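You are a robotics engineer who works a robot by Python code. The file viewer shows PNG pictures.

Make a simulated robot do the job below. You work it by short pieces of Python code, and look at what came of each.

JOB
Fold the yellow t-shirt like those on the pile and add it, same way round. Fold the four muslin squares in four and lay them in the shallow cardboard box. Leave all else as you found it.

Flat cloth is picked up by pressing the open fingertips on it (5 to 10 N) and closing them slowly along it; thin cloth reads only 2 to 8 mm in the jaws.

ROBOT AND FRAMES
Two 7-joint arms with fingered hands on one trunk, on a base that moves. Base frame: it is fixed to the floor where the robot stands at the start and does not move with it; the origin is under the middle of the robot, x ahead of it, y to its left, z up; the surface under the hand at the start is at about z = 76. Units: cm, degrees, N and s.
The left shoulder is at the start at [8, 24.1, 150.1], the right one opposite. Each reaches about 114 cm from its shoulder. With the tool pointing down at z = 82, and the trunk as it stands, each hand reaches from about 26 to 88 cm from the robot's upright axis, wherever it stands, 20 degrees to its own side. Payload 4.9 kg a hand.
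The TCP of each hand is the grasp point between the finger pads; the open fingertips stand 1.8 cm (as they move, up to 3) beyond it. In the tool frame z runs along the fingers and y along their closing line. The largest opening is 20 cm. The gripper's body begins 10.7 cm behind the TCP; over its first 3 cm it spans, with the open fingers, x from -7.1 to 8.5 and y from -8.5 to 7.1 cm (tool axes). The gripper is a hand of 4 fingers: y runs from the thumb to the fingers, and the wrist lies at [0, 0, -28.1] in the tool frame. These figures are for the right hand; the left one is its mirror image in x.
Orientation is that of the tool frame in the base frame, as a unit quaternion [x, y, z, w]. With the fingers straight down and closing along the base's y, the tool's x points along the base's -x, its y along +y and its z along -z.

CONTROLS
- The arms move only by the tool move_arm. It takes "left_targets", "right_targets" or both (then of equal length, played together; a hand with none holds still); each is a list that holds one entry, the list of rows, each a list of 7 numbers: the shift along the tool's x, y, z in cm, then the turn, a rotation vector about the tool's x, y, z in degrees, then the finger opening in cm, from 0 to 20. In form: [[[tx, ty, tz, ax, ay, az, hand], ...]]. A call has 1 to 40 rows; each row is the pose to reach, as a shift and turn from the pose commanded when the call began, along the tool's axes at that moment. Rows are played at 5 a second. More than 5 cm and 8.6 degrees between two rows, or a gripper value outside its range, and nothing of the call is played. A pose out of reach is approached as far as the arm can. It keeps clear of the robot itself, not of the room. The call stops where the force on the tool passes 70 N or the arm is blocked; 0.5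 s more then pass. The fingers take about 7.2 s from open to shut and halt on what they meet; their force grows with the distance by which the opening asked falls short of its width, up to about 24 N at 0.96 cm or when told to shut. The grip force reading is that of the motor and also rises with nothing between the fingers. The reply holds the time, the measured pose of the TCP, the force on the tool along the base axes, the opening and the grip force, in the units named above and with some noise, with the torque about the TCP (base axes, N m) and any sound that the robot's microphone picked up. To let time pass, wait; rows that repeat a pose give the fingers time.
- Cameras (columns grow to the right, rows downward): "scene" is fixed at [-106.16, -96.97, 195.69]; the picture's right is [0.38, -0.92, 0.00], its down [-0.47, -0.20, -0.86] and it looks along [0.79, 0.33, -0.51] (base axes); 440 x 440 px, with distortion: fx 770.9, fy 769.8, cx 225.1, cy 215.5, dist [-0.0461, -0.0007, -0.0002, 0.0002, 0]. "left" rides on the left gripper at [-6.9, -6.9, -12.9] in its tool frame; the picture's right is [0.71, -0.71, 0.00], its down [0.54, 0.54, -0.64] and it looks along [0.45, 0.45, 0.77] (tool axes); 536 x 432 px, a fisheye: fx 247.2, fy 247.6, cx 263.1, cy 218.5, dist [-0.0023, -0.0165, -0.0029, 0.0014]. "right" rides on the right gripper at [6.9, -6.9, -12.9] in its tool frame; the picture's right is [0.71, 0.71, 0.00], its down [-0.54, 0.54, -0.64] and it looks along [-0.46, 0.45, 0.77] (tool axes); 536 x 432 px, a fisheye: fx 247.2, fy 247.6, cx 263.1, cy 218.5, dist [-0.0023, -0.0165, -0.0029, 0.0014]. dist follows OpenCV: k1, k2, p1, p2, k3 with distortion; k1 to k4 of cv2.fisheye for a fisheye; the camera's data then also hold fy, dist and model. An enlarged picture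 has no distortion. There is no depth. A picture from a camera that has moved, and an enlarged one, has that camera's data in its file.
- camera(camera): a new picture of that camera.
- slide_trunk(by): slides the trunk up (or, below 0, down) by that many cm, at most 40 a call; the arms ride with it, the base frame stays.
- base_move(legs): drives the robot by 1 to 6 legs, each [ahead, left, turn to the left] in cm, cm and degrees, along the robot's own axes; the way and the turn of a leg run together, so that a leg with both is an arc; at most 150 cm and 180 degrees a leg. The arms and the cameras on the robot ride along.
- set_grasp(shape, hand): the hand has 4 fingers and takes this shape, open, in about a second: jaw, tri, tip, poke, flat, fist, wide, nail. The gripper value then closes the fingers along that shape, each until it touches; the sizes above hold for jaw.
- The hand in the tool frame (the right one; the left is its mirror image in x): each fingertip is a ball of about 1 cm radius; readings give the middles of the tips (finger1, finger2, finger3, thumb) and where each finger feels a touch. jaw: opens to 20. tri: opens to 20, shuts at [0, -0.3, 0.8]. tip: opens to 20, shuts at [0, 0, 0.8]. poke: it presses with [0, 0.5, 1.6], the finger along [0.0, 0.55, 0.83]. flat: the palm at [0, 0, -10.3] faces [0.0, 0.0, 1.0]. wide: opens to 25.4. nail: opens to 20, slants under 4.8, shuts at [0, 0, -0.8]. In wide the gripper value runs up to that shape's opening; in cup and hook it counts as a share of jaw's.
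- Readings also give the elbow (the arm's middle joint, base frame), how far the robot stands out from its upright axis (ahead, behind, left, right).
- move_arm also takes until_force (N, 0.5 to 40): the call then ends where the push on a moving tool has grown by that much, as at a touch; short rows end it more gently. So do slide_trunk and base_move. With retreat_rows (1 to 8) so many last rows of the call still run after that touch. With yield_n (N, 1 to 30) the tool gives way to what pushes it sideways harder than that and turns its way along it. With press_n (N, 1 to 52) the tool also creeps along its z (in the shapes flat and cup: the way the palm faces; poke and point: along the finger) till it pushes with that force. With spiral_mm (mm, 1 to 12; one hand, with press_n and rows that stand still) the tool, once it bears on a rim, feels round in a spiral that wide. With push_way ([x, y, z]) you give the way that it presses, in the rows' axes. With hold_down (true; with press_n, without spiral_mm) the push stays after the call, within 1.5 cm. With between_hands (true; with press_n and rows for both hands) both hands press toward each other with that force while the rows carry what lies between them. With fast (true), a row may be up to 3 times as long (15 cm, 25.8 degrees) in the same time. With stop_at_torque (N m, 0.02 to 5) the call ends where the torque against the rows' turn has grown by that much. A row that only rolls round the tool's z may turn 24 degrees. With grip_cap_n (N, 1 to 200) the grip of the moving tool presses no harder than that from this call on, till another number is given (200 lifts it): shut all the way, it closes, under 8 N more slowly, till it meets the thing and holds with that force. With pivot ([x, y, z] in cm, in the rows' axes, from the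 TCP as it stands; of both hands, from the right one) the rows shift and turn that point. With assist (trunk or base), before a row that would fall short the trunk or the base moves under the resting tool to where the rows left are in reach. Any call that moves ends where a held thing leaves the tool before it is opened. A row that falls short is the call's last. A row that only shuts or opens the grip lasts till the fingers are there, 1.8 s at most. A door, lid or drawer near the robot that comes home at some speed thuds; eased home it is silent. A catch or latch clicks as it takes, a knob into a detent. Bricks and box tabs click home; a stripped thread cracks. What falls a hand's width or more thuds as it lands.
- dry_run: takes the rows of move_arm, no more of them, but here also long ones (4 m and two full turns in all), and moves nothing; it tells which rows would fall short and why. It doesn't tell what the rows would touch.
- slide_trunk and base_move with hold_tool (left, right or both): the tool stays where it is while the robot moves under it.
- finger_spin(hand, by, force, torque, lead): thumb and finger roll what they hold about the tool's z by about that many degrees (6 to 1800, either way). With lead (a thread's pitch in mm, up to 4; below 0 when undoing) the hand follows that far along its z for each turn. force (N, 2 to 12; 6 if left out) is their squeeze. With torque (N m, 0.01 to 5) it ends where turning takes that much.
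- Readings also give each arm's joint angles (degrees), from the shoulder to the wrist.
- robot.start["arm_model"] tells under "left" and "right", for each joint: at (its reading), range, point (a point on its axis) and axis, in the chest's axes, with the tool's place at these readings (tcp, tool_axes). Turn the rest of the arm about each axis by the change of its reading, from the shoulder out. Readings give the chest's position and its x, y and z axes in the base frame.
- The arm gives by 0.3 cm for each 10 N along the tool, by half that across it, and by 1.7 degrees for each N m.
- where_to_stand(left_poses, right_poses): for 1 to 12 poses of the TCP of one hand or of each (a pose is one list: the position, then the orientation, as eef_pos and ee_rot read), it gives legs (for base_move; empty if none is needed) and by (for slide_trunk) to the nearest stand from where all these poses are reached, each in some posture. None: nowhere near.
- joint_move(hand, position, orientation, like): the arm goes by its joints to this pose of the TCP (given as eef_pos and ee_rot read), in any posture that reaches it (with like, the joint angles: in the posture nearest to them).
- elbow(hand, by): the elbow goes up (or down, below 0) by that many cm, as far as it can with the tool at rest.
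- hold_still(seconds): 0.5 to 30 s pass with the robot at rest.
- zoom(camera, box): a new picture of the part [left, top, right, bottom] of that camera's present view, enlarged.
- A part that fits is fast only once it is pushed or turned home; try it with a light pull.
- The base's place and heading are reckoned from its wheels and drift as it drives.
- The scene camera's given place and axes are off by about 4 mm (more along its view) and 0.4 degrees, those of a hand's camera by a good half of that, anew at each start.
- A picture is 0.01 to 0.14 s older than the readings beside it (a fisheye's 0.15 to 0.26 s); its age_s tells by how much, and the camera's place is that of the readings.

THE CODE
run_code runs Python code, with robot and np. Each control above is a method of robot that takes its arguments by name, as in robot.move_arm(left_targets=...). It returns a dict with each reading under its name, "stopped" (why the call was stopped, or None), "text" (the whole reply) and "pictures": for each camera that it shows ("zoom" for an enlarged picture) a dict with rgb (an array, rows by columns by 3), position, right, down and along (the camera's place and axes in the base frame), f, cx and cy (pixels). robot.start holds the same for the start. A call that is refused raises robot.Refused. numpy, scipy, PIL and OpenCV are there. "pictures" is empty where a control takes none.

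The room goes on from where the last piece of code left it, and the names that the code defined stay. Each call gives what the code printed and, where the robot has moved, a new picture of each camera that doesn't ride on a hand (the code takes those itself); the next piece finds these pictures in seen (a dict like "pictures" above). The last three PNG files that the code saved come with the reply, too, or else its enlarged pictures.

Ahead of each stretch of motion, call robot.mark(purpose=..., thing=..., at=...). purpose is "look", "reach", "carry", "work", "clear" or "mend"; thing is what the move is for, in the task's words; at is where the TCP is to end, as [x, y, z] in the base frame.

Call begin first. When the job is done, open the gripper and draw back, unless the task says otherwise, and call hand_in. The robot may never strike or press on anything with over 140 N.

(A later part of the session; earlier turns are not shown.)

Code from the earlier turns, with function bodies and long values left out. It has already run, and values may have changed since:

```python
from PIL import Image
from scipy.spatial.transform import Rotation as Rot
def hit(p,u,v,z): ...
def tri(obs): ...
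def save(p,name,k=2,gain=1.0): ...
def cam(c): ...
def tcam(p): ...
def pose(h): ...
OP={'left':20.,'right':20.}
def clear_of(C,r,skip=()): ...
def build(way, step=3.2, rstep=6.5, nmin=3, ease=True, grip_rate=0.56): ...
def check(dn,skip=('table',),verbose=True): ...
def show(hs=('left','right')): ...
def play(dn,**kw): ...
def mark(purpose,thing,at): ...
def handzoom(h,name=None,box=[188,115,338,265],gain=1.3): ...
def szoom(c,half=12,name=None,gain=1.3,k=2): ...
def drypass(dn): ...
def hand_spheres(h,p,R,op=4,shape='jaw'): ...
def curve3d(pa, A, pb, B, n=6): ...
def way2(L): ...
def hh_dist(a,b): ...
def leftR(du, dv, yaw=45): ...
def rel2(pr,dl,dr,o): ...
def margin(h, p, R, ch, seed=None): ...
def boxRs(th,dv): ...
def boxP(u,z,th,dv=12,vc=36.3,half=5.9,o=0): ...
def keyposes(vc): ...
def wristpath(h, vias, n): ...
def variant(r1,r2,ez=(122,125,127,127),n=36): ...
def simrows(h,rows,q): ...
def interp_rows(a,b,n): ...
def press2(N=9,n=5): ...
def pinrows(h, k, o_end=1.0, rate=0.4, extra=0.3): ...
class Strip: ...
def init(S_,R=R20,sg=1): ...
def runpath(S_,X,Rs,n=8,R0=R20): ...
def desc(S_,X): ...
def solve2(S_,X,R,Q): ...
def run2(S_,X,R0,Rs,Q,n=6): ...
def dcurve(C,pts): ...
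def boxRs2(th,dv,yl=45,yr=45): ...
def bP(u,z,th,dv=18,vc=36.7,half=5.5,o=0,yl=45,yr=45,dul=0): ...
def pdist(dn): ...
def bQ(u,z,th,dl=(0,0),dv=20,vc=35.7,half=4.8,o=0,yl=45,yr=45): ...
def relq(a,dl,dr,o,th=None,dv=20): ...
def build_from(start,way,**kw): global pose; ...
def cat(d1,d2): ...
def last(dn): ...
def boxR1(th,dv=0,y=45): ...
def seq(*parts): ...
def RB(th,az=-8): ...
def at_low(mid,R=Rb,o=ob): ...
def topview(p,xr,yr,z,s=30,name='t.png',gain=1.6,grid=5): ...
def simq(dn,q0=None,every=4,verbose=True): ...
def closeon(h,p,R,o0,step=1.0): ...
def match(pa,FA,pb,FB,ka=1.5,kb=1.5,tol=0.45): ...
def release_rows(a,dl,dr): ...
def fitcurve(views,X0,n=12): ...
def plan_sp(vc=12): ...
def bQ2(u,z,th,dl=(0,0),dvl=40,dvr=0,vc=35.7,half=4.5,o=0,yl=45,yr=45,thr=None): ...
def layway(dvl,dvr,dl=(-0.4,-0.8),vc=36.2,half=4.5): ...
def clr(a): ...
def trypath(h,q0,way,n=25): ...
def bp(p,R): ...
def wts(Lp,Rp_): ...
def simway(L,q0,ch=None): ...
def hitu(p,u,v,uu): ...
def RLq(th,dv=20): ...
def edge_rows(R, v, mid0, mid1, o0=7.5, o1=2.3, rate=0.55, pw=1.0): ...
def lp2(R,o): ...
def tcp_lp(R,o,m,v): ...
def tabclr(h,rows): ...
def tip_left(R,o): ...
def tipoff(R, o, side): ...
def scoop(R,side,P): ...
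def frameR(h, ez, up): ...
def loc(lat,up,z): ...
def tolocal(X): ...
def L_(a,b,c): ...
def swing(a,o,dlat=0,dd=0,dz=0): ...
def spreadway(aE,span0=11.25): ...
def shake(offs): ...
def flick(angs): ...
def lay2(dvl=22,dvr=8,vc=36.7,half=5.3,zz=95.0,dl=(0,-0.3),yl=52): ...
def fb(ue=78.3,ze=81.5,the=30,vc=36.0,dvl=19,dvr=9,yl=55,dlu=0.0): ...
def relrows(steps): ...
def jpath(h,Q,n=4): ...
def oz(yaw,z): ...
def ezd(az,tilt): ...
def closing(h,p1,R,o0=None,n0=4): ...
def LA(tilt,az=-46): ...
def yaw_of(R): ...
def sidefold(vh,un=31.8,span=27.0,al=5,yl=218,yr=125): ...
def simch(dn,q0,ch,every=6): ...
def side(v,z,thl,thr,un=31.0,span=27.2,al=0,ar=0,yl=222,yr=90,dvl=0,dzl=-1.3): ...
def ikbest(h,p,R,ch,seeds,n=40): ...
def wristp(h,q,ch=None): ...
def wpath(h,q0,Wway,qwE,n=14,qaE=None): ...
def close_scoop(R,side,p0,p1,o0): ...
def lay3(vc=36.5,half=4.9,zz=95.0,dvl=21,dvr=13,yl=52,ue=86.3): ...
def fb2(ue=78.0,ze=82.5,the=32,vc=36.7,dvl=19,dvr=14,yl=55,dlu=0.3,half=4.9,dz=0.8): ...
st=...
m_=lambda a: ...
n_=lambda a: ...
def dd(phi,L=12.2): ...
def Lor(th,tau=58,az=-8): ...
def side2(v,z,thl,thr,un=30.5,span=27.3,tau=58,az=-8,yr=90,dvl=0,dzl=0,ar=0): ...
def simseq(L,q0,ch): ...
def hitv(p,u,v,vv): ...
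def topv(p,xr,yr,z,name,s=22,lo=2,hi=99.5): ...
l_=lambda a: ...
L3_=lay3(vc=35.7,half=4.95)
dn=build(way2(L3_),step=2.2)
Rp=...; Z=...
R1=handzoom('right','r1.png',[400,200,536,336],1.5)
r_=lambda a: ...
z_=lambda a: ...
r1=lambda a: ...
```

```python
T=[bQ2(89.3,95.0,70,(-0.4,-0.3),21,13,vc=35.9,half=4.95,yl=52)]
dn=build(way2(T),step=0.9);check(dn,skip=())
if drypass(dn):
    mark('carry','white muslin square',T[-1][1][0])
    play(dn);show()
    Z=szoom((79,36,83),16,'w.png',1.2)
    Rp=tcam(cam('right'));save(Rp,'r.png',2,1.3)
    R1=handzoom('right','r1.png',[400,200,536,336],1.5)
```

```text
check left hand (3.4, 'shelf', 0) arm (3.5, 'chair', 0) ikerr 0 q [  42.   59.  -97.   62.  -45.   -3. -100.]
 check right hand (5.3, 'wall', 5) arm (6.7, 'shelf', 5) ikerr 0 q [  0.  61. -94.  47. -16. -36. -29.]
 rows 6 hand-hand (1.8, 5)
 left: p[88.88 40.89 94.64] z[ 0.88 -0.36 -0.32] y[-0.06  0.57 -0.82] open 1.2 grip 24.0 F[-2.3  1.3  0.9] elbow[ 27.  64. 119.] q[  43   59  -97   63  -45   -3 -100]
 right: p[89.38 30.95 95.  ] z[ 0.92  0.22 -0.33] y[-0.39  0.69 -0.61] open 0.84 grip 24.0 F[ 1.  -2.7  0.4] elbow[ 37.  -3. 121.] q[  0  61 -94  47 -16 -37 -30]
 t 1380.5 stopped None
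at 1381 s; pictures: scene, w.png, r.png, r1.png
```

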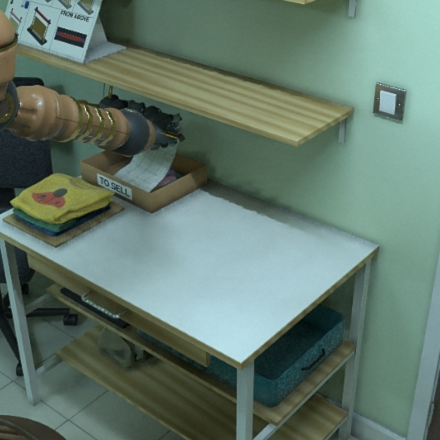

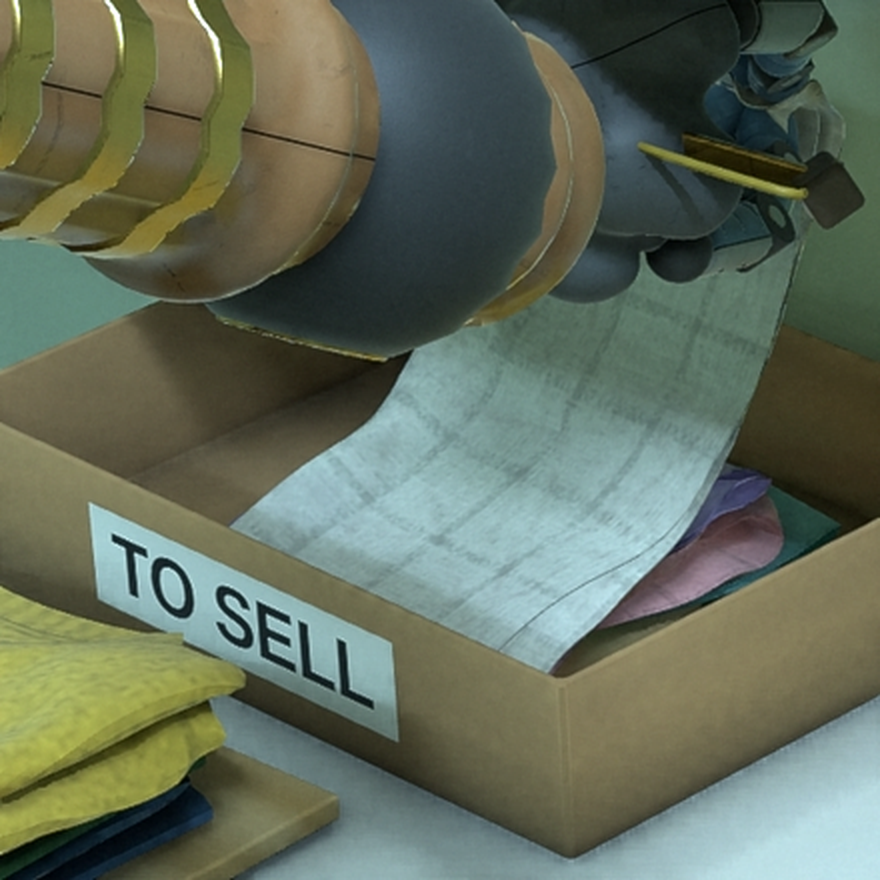

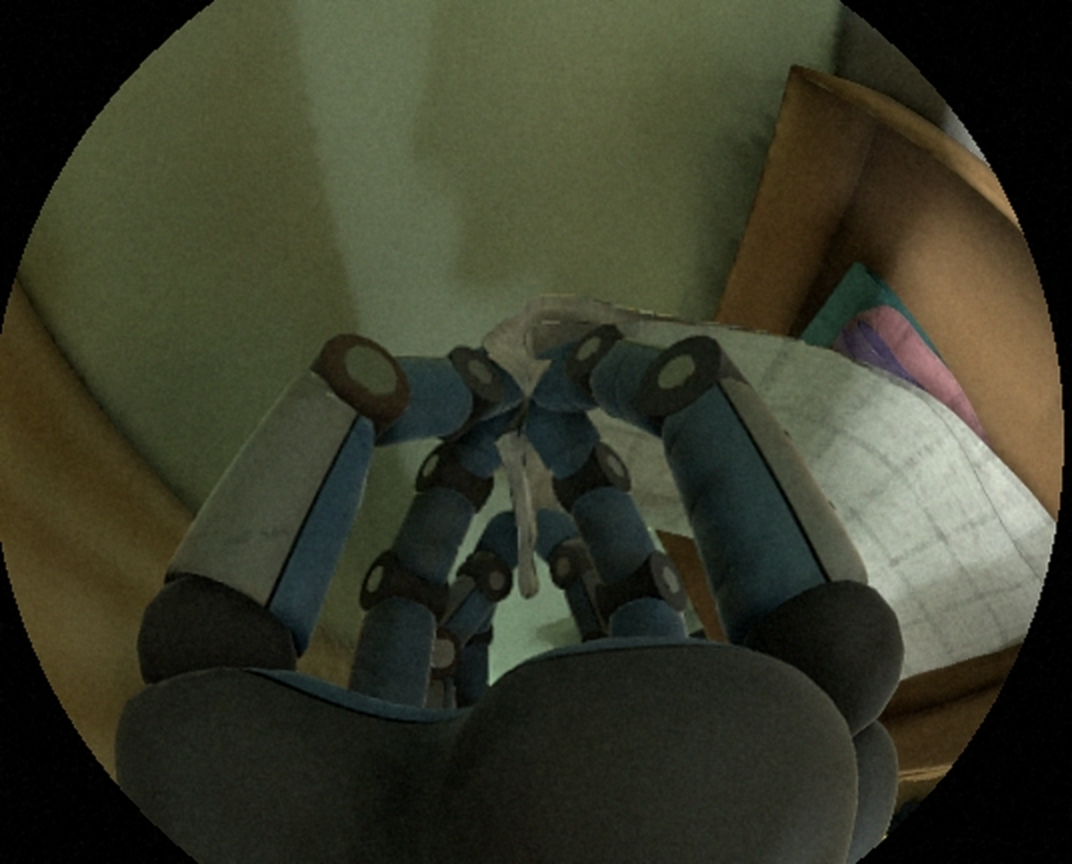

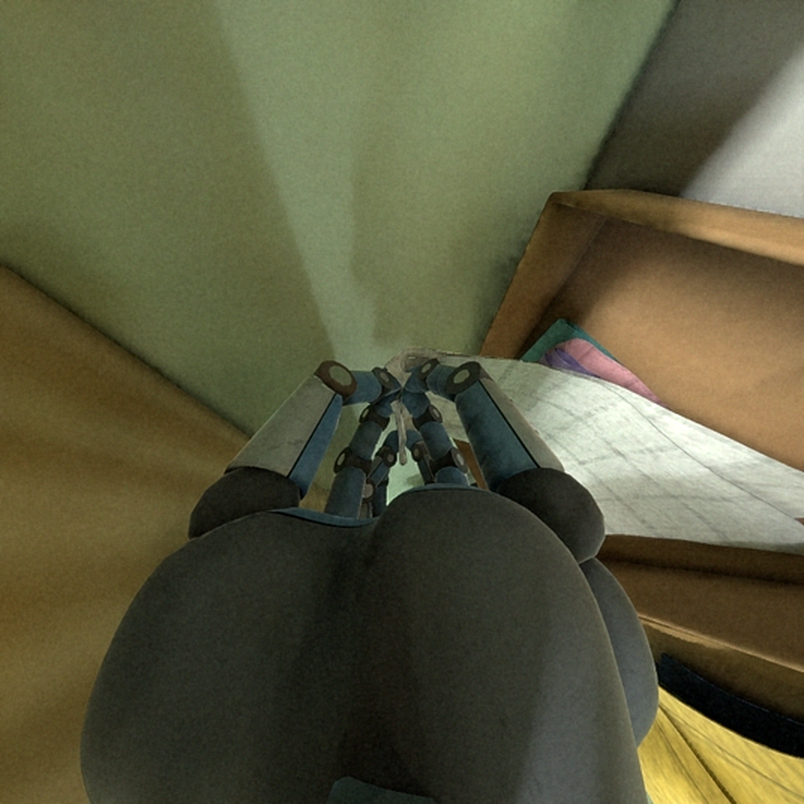

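```python
r1=lambda a:(R1,a[0]/1.5,a[1]/1.5)
for a in [(803,552),(700,542),(605,533),(797,518),(803,460),(700,420)]: print(a,[hit(*r1(a),z).round(1).tolist() for z in (78,79.3)])
z_=lambda a:(Z,a[0]/2,a[1]/2)
for a in [(232,525),(300,465),(375,410)]: print('left edge',hit(*z_(a),79.8).round(1))
print(st if 'st' in globals() else None)
for a in fb2(ue=77.6,ze=83.3,dz=1.6,vc=36.2): print(a[0][0].round(1),a[1][0].round(1),yaw_of(a[0][1]),yaw_of(a[1][1]))
```

```text
(803, 552) [[71.7, 31.5, 78.0], [72.2, 30.7, 79.3]]
(700, 542) [[72.2, 35.5, 78.0], [72.6, 34.4, 79.3]]
(605, 533) [[73.0, 42.5, 78.0], [73.4, 41.0, 79.3]]
(797, 518) [[73.2, 30.3, 78.0], [73.6, 29.6, 79.3]]
(803, 460) [[75.7, 27.9, 78.0], [75.9, 27.3, 79.3]]
(700, 420) [[78.9, 28.9, 78.0], [78.9, 28.2, 79.3]]
left edge [73.7 41.9 79.8]
left edge [78.6 43.4 79.8]
left edge [83.5 44.4 79.8]
[(0, 0, 0, 1.9), (0, 0.1, 0, 2.4), (-0.1, 0.2, 0, 2.9), (-0.1, 0.4, 0.2, 3.3), (-0.4, 0.7, 0.7, 3.6), (-0.9, 1.0, 1.5, 3.6), (-1.6, 1.3, 2.4, 3.6), (-2.6, 1.5, 3.4, 3.6), (-3.9, 1.6, 4.4, 3.6), (-5.4, 1.6, 5.4, 3.6), (-6.5, 1.6, 6.2, 3.6), (-6.9, 1.6, 6.5, 3.6)]
[88.3 41.1 94.8] [88.3 31.3 94.8] (42.6, 67.4, -20.7) (54.1, 66.8, 15.3)
[86.4 41.1 92. ] [86.3 31.3 91.9] (44.6, 59.0, -22.3) (52.6, 58.1, 16.6)
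[83.2 41.1 88.4] [83.1 31.3 88.2] (46.9, 48.9, -25.6) (51.0, 47.6, 19.1)
[80.3 41.1 85.2] [80.  31.3 84.8] (48.4, 41.8, -29.2) (49.8, 40.1, 22.0)
[77.9 41.1 83.7] [77.6 31.3 83.3] (49.5, 36.7, -33.0) (49.0, 34.6, 25.2)
at 1381 s; pictures: none, as the robot has not moved
```

```python
F=fb2(ue=77.3,ze=83.3,dz=1.6,vc=35.7,dlu=0.7,half=4.95)
dn=build(way2(F),step=1.6);res=check(dn,skip=());print([clear_of(*hand_spheres(h,*dn[h][-1])) for h in dn]);simq(dn)
if drypass(dn) and min(res[0][h][0][0] for h in dn)>0.4:
    mark('work','white muslin square (fold it in four in the box)',F[-1][1][0])
    play(dn);show()
    Z=szoom((80,36,82),15,'w.png',1.2)
    Rp=tcam(cam('right'));save(Rp,'r.png',2,1.3)
    Lp=tcam(cam('left'));save(Lp,'l.png',2,1.3)
```

```text
check left hand (1.6, 'boxF', 12) arm (4.2, 'shelf', 6) ikerr 1.1 q [  26.   88. -146.   67.   -0.    4.  -74.]
 check right hand (1.4, 'boxF', 12) arm (4.5, 'shelf', 6) ikerr 0 q [   4.   65. -100.   54.   47.  -40.  -66.]
 rows 13 hand-hand (1.6, 5)
[(1.6, 'boxF'), (1.4, 'boxF')]
 sim left margin 1 err 1.1 [[37, 77, -123, 67, -19, -9, -89], [31, 84, -136, 67, -6, -4, -82], [27, 87, -146, 67, 1, 3, -76], [26, 88, -146, 67, 0, 4, -74]]
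 sim right margin 47 err 0.0 [[3, 64, -97, 53, 9, -36, -45], [3, 65, -99, 53, 31, -37, -57], [4, 65, -100, 54, 46, -40, -65], [4, 65, -100, 54, 47, -40, -66]]
 left: p[78.02 40.63 83.79] z[ 0.5  -0.32 -0.8 ] y[-0.6   0.54 -0.59] open 1.2 grip 23.7 F[-3.1  2.   0.7] elbow[ 38.  59. 138.] q[  27   88 -147   68    0    3  -74]
 right: p[77.3  30.82 83.31] z[ 0.51  0.25 -0.82] y[-0.69  0.69 -0.22] open 0.84 grip 23.8 F[ 1.9 -1.8  1.9] elbow[ 38.  -6. 123.] q[  4  64 -99  54  46 -41 -66]
 t 1383.7 stopped None
at 1384 s; pictures: scene, w.png, r.png, l.png
```

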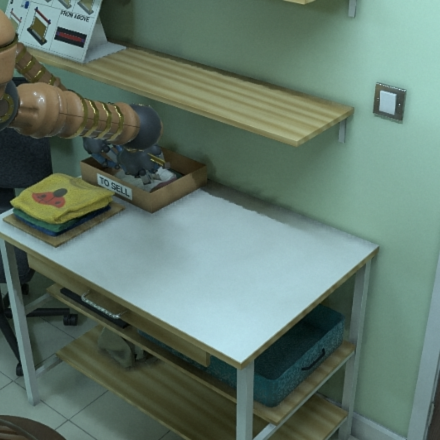

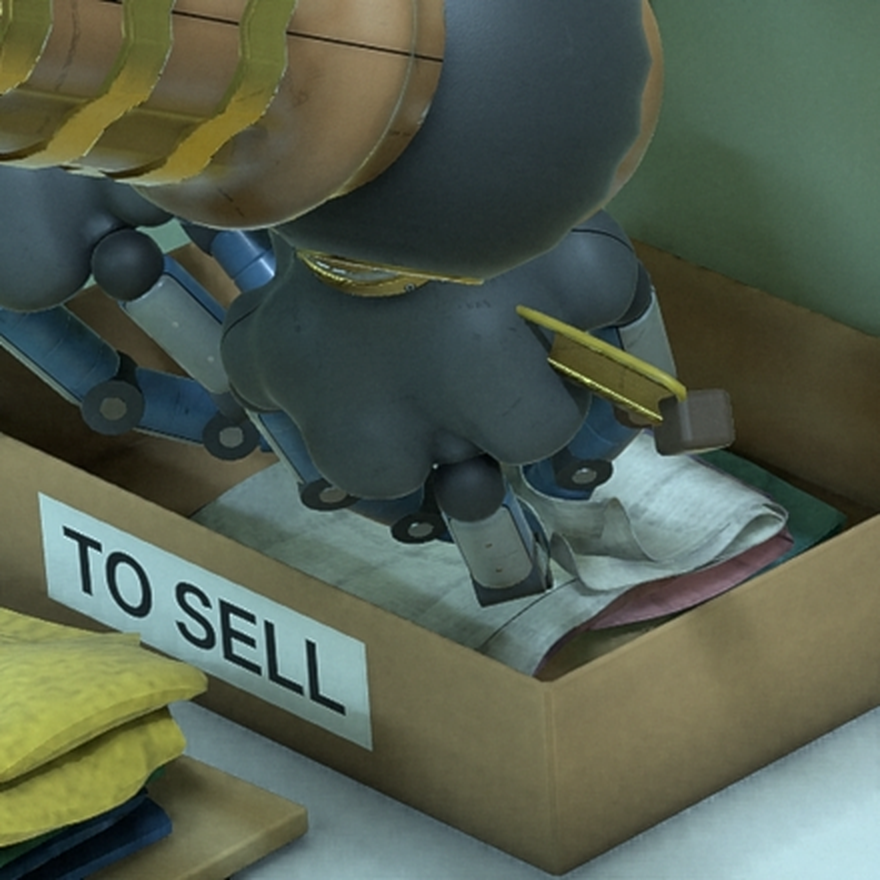

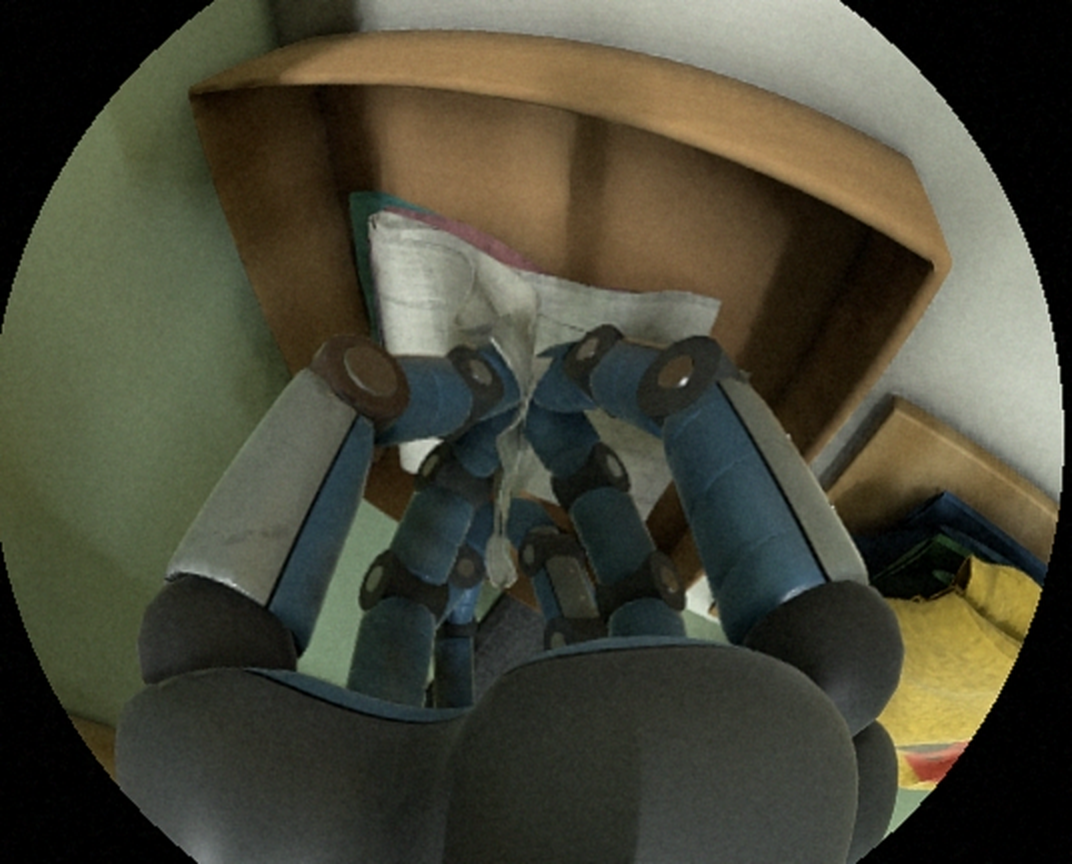

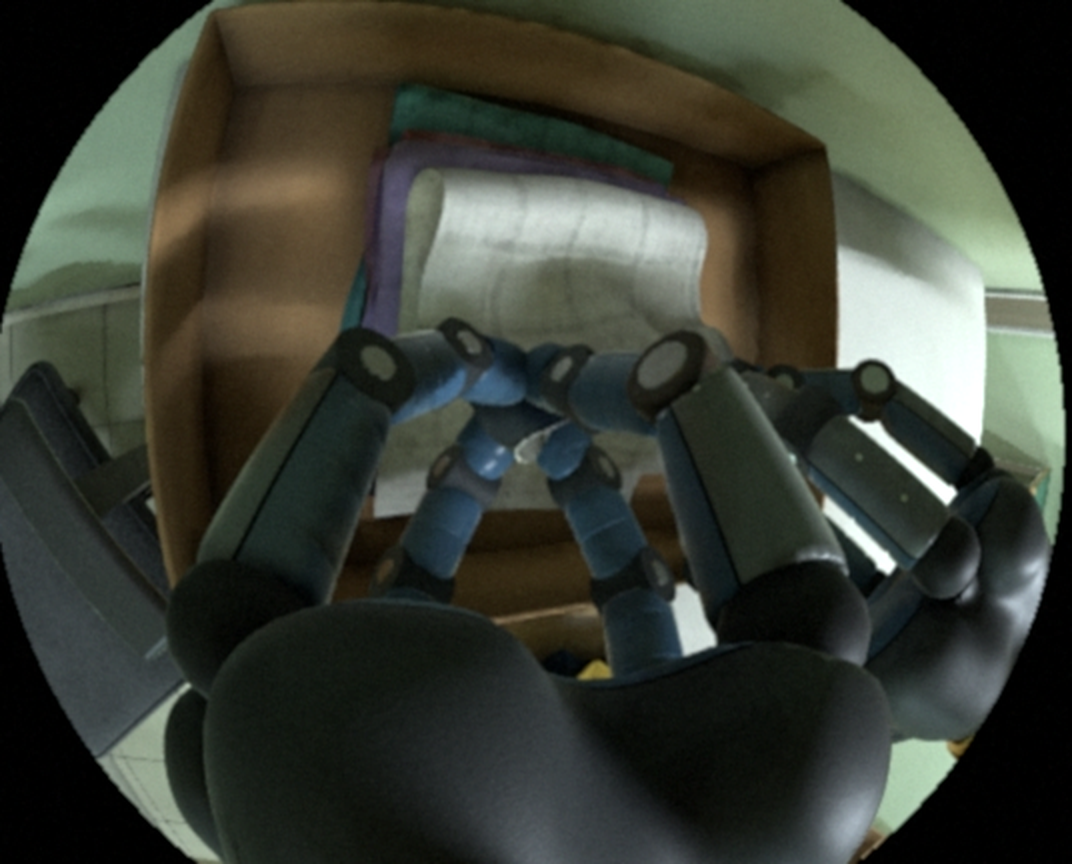

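```python
z_=lambda a:(Z,a[0]/2,a[1]/2);r_=lambda a:(Rp,a[0]/2,a[1]/2);l_=lambda a:(Lp,a[0]/2,a[1]/2)
print('fold right',tri([z_((787,515)),r_((370,218)),l_((703,215))]),'fold left',tri([r_((405,468)),l_((430,170))]))
print('tail left',hit(*l_((376,516)),79).round(1),'tail right upper',hit(*l_((620,510)),78.3).round(1),'tail right lower',hit(*r_((721,301)),77.3).round(1))
P={h:pose(h) for h in OP}
dn=relrows(st);n=len(dn['left'])
dn['left']=[(p,Rot.from_euler('y',-14*max(0,(i-4)/(n-5)),degrees=True)*R,o) for i,(p,R,o) in enumerate(dn['left'])]
check(dn,skip=());print([clear_of(*hand_spheres('left',*a))[0] for a in dn['left']],[clear_of(*hand_spheres('right',*a))[0] for a in dn['right']],[hh_dist(a,b) for a,b in zip(dn['left'],dn['right'])]);print(drypass(dn))
```

```text
fold right (array([87.85, 28.07, 78.8 ]), [0.4, 0.42, 0.3]) fold left (array([86.61, 43.38, 82.34]), [0.06, 0.06])
tail left [73.6 45.5 79. ] tail right upper [72.  33.4 78.3] tail right lower [73.  28.1 77.3]
 check left hand (1.1, 'boxF', 4) arm (4.3, 'shelf', 0) ikerr 1.3 q [  42.   91. -139.   93.  -17.  -20.  -75.]
 check right hand (0.9, 'boxF', 4) arm (5.1, 'shelf', 5) ikerr 0 q [  15.   67. -101.   79.   39.  -53.  -56.]
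 rows 12 hand-hand (1.3, 0)
[1.5, 1.4, 1.2, 1.2, 1.1, 1.1, 1.3, 1.9, 2.3, 2.8, 2.7, 2.6] [1.2, 1.2, 1.0, 1.0, 0.9, 1.1, 1.7, 2.1, 2.6, 2.7, 3.3, 3.6] [1.3, 1.4, 1.5, 1.7, 2.2, 2.7, 3.2, 3.6, 3.8, 3.7, 3.7, 3.7]
True
at 1384 s; pictures: scene
```

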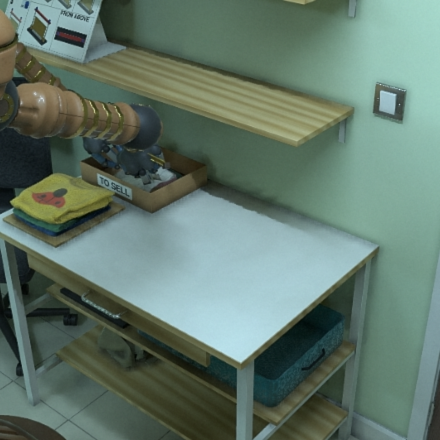

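```python
mark('clear','white muslin square',dn['right'][-1][0])
play(dn);show()
Z=szoom((80,36,81),14,'w.png',1.2)
Rp=tcam(cam('right'));save(Rp,'r.png',2,1.2)
Lp=tcam(cam('left'));save(Lp,'l.png',2,1.2)
```

```text
left: p[71.07 42.24 90.29] z[ 0.68 -0.32 -0.66] y[-0.43  0.54 -0.72] open 3.48 grip 0.0 F[-0.9  1.4  0.4] elbow[ 30.  70. 139.] q[  45   89 -137   94  -14  -19  -82]
 right: p[70.39 29.19 89.81] z[ 0.51  0.25 -0.82] y[-0.69  0.69 -0.22] open 3.39 grip 0.1 F[ 1.4 -2.7  2. ] elbow[ 39. -14. 125.] q[  15   68 -102   80   39  -53  -54]
 t 1387.8 stopped None
at 1388 s; pictures: scene, w.png, r.png, l.png
```

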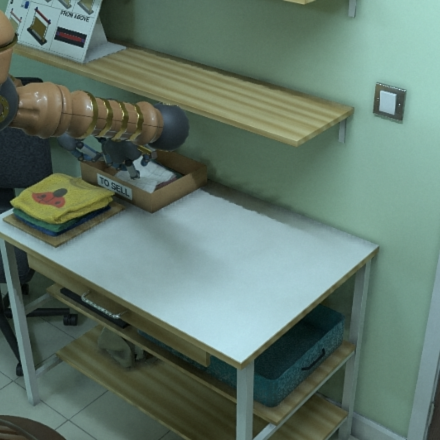

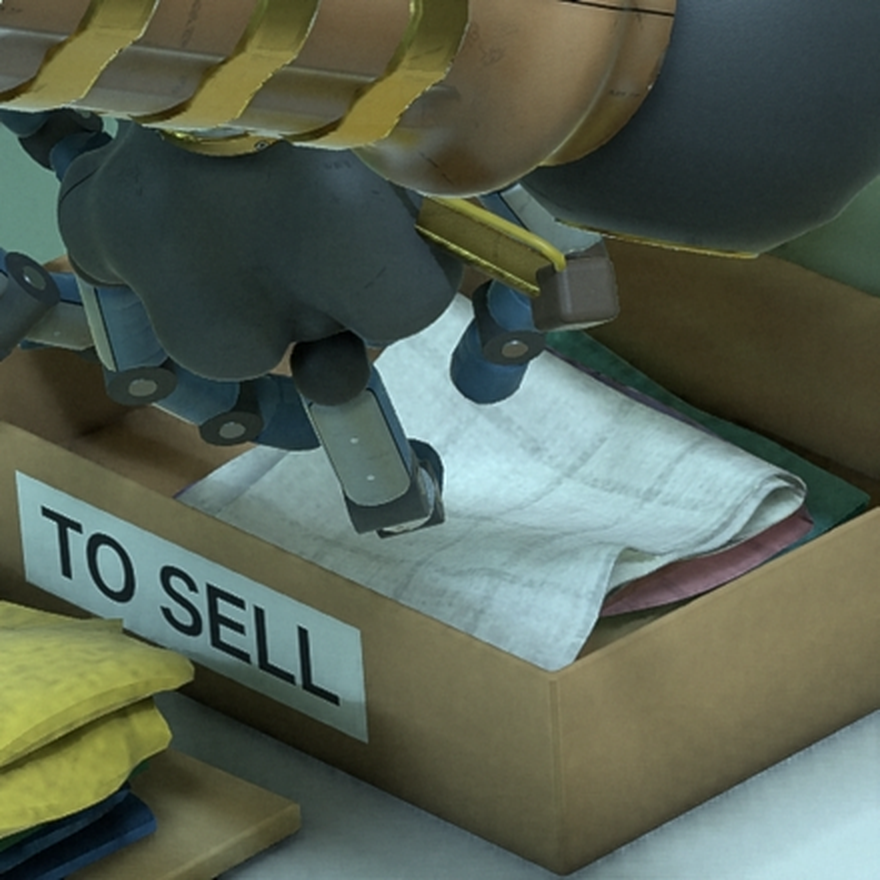

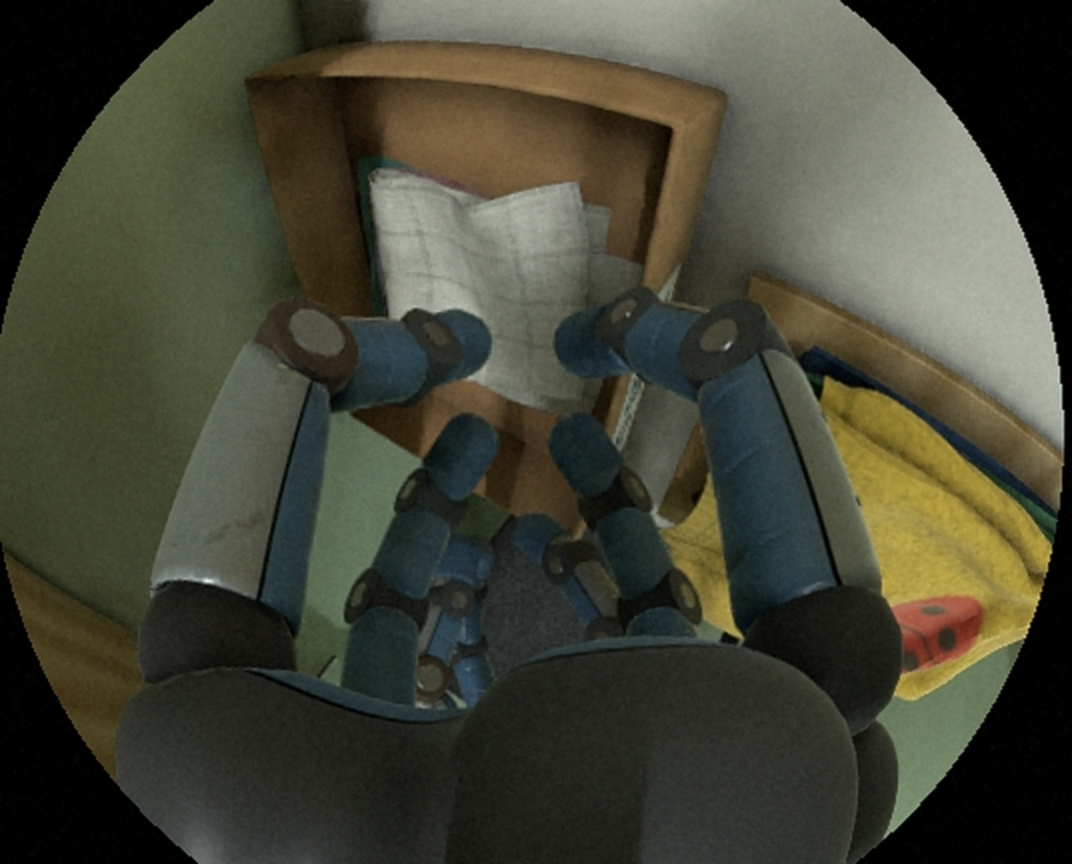

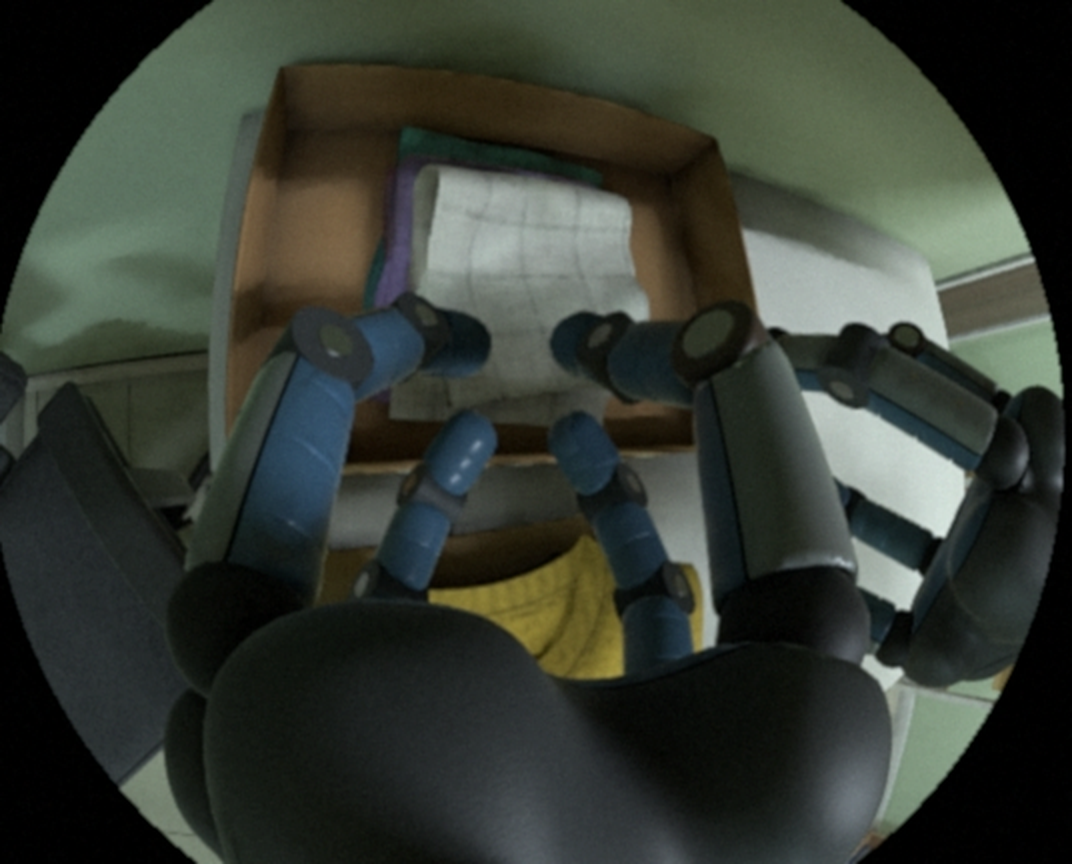

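```python
R1=handzoom('right','r1.png',[170,60,340,230],1.4)
L1=handzoom('left','l1.png',[175,55,345,225],1.4)
topv(R1,(66,96),(20,50),79.3,'t.png',s=26,lo=10,hi=170)
```

```text
at 1388 s; pictures: r1.png, l1.png, t.png
```

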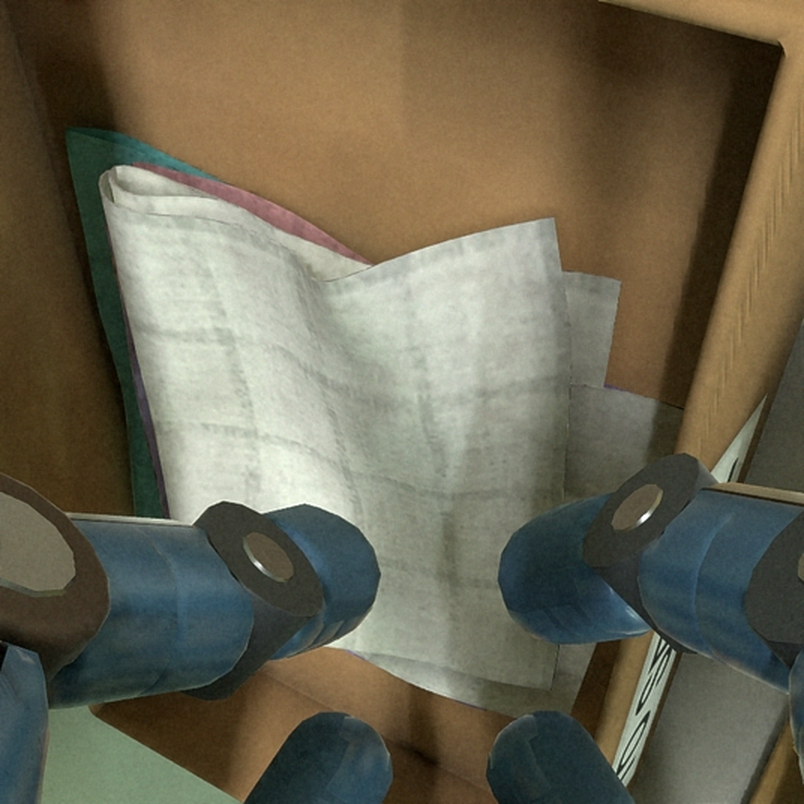

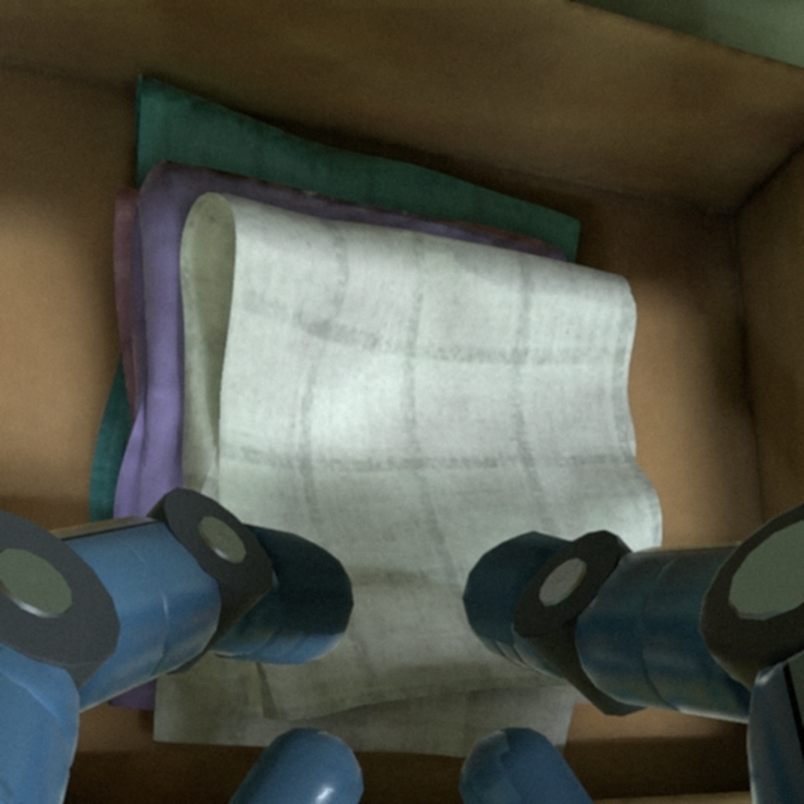

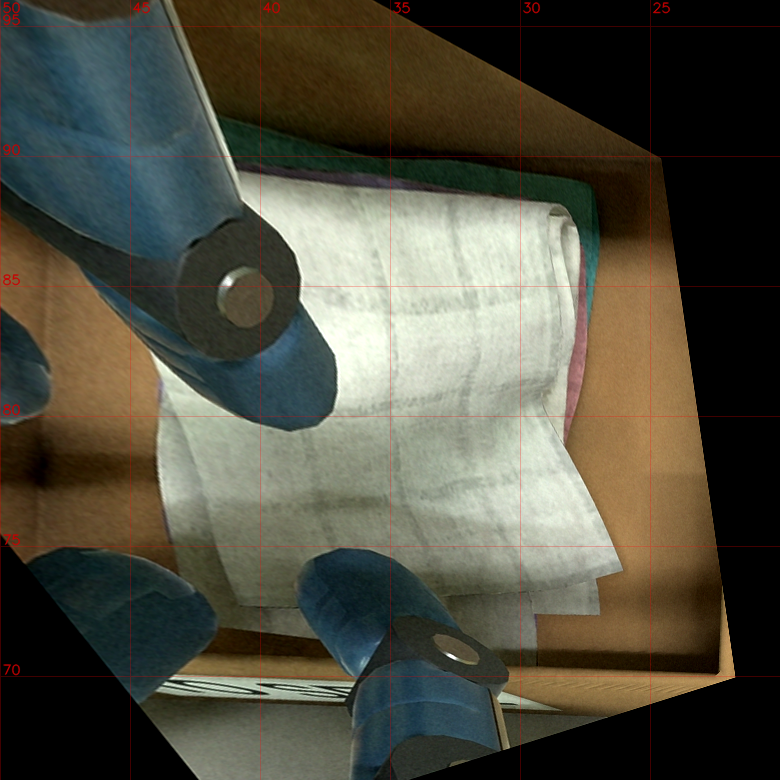

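```python
Rl0=pose('left')[1];Rr0=pose('right')[1]
W={'left':[((63,43,97),Rl0,6),((52,42,106),Rl0,9)],'right':[((62,25,97),Rr0,6),((51,17,106),Rr0,9)]}
dn=build(W,step=2.6);res=check(dn,skip=());simq(dn)
if drypass(dn):
    mark('clear','white muslin square',(51,17,106))
    play(dn);show()
    robot.hold_still(seconds=1.5)
    S=tcam(cam('scene'));save(S,'s.png',2,1.15)
    Rp=tcam(cam('right'));save(Rp,'r.png',2,1.15)
    Lp=tcam(cam('left'));save(Lp,'l.png',2,1.15)
```

```text
check left hand (3.0, 'pile', 0) arm (7.9, 'chair', 0) ikerr 0 q [  59.  110. -136.  134.  -10.  -36.  -82.]
 check right hand (4.3, 'boxF', 0) arm (10.1, 'shelf', 0) ikerr 0 q [  40.   76. -103.  129.   39.  -76.  -42.]
 rows 13 hand-hand (4.2, 0)
 sim left margin 9 err 0.0 [[49, 96, -138, 107, -12, -25, -82], [54, 103, -137, 121, -11, -30, -82], [58, 109, -136, 133, -10, -35, -82], [59, 110, -136, 134, -10, -36, -82]]
 sim right margin 18 err 0.0 [[23, 70, -103, 97, 37, -61, -50], [31, 73, -103, 114, 37, -70, -45], [39, 76, -103, 128, 38, -75, -42], [40, 76, -103, 129, 39, -76, -42]]
 left: p[ 52.01  41.97 105.97] z[ 0.68 -0.32 -0.66] y[-0.43  0.54 -0.72] open 8.82 grip 0.0 F[-1.   2.5  1. ] elbow[ 19.  78. 153.] q[  63  107 -133  134   -6  -34  -90]
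 right: p[ 50.89  17.09 105.99] z[ 0.51  0.25 -0.82] y[-0.69  0.69 -0.22] open 8.7 grip 0.1 F[ 1.2 -1.2  0.9] elbow[ 34. -31. 131.] q[  39   76 -103  130   38  -77  -42]
 t 1391.5 stopped None
at 1393 s; pictures: scene, s.png, r.png, l.png
```

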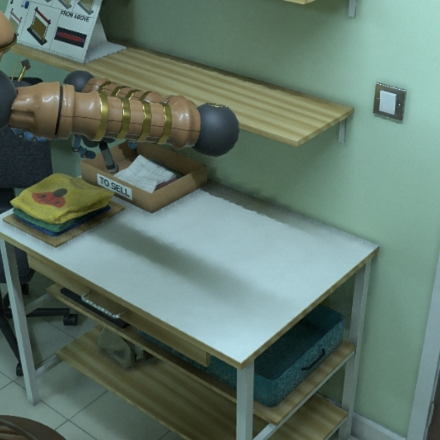

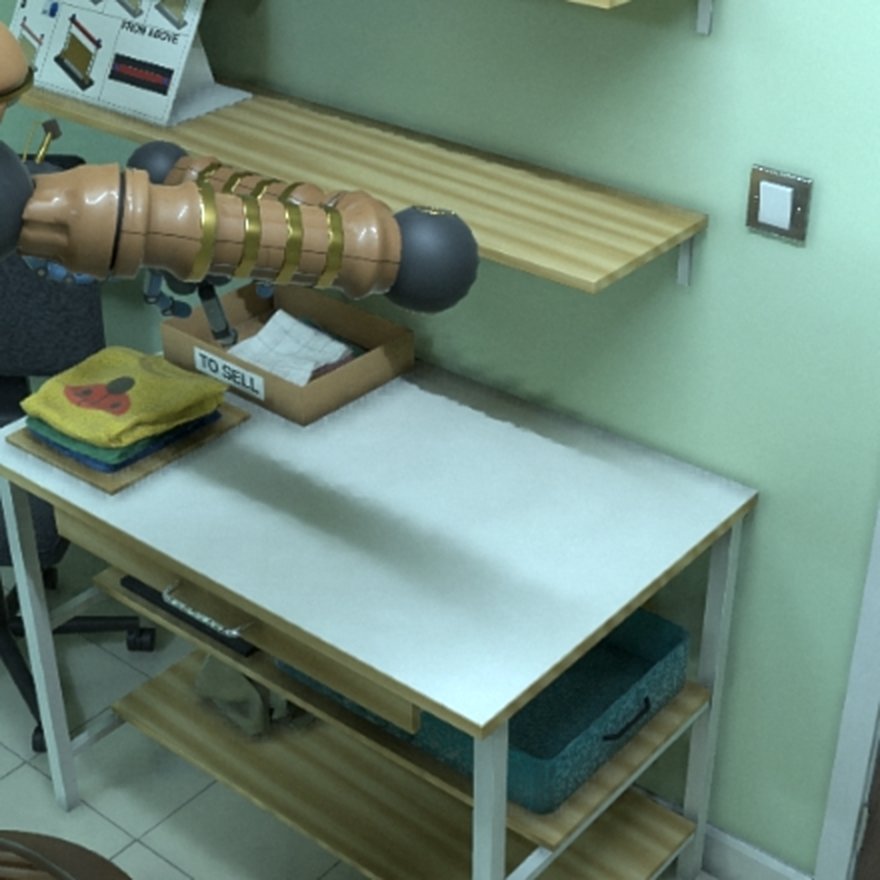

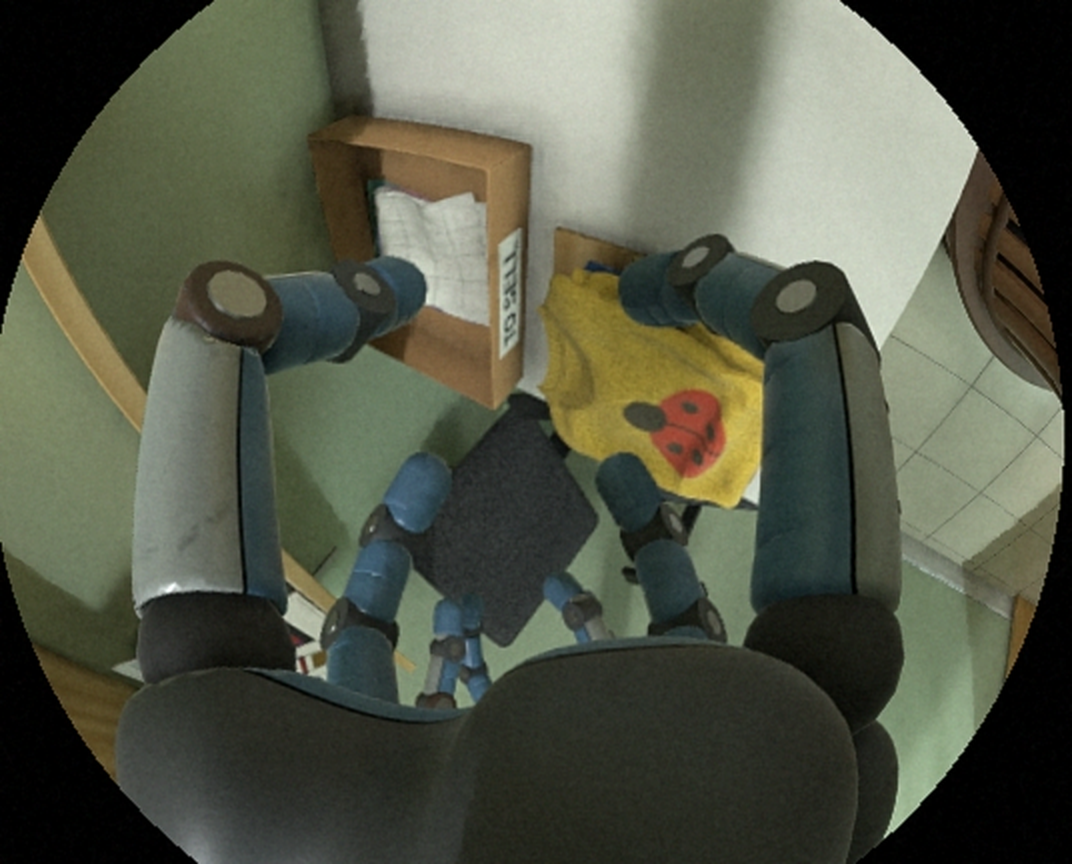

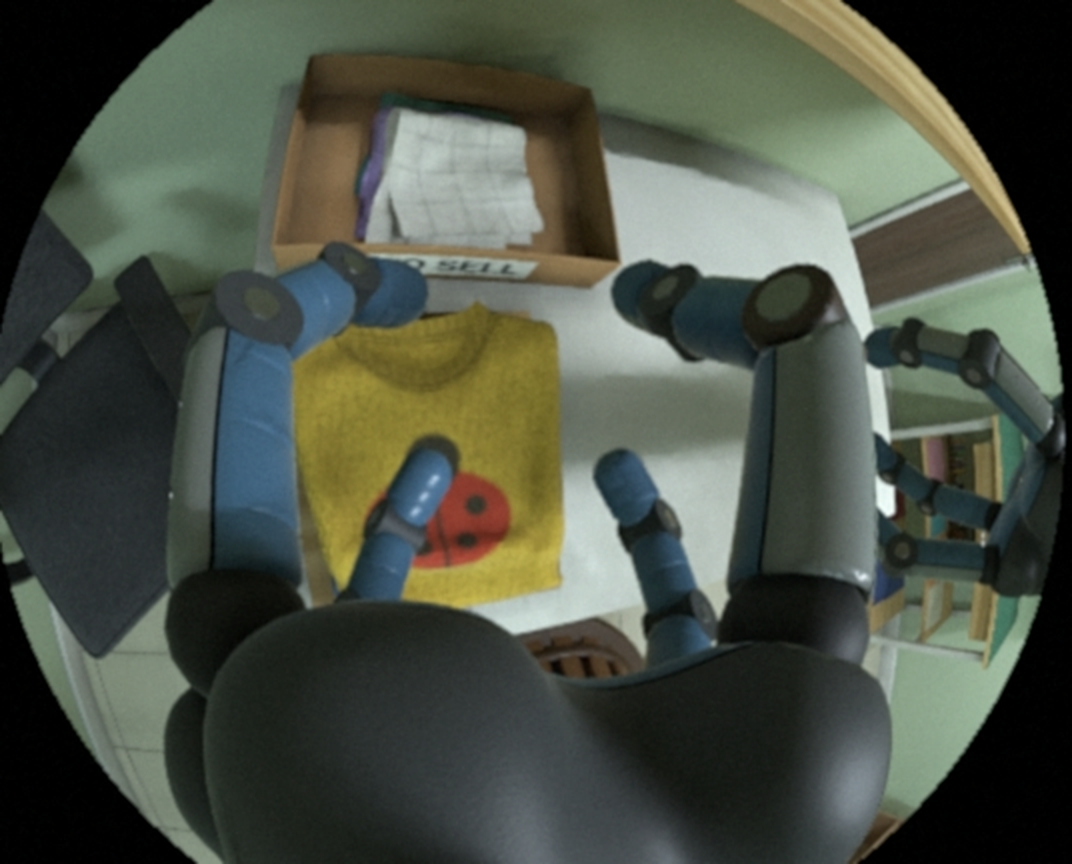

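```python
a=robot.start['pictures']['scene']['rgb'];b=S['rgb']
im=Image.fromarray(np.concatenate([a,b],1)).resize((1760,880),Image.LANCZOS);im.save('cmp.png')
Z=szoom((80,36,80),16,'w.png',1.2);Z=szoom((51,40,81),17,'w2.png',1.2)
```

```text
at 1393 s; pictures: cmp.png, w.png, w2.png
```

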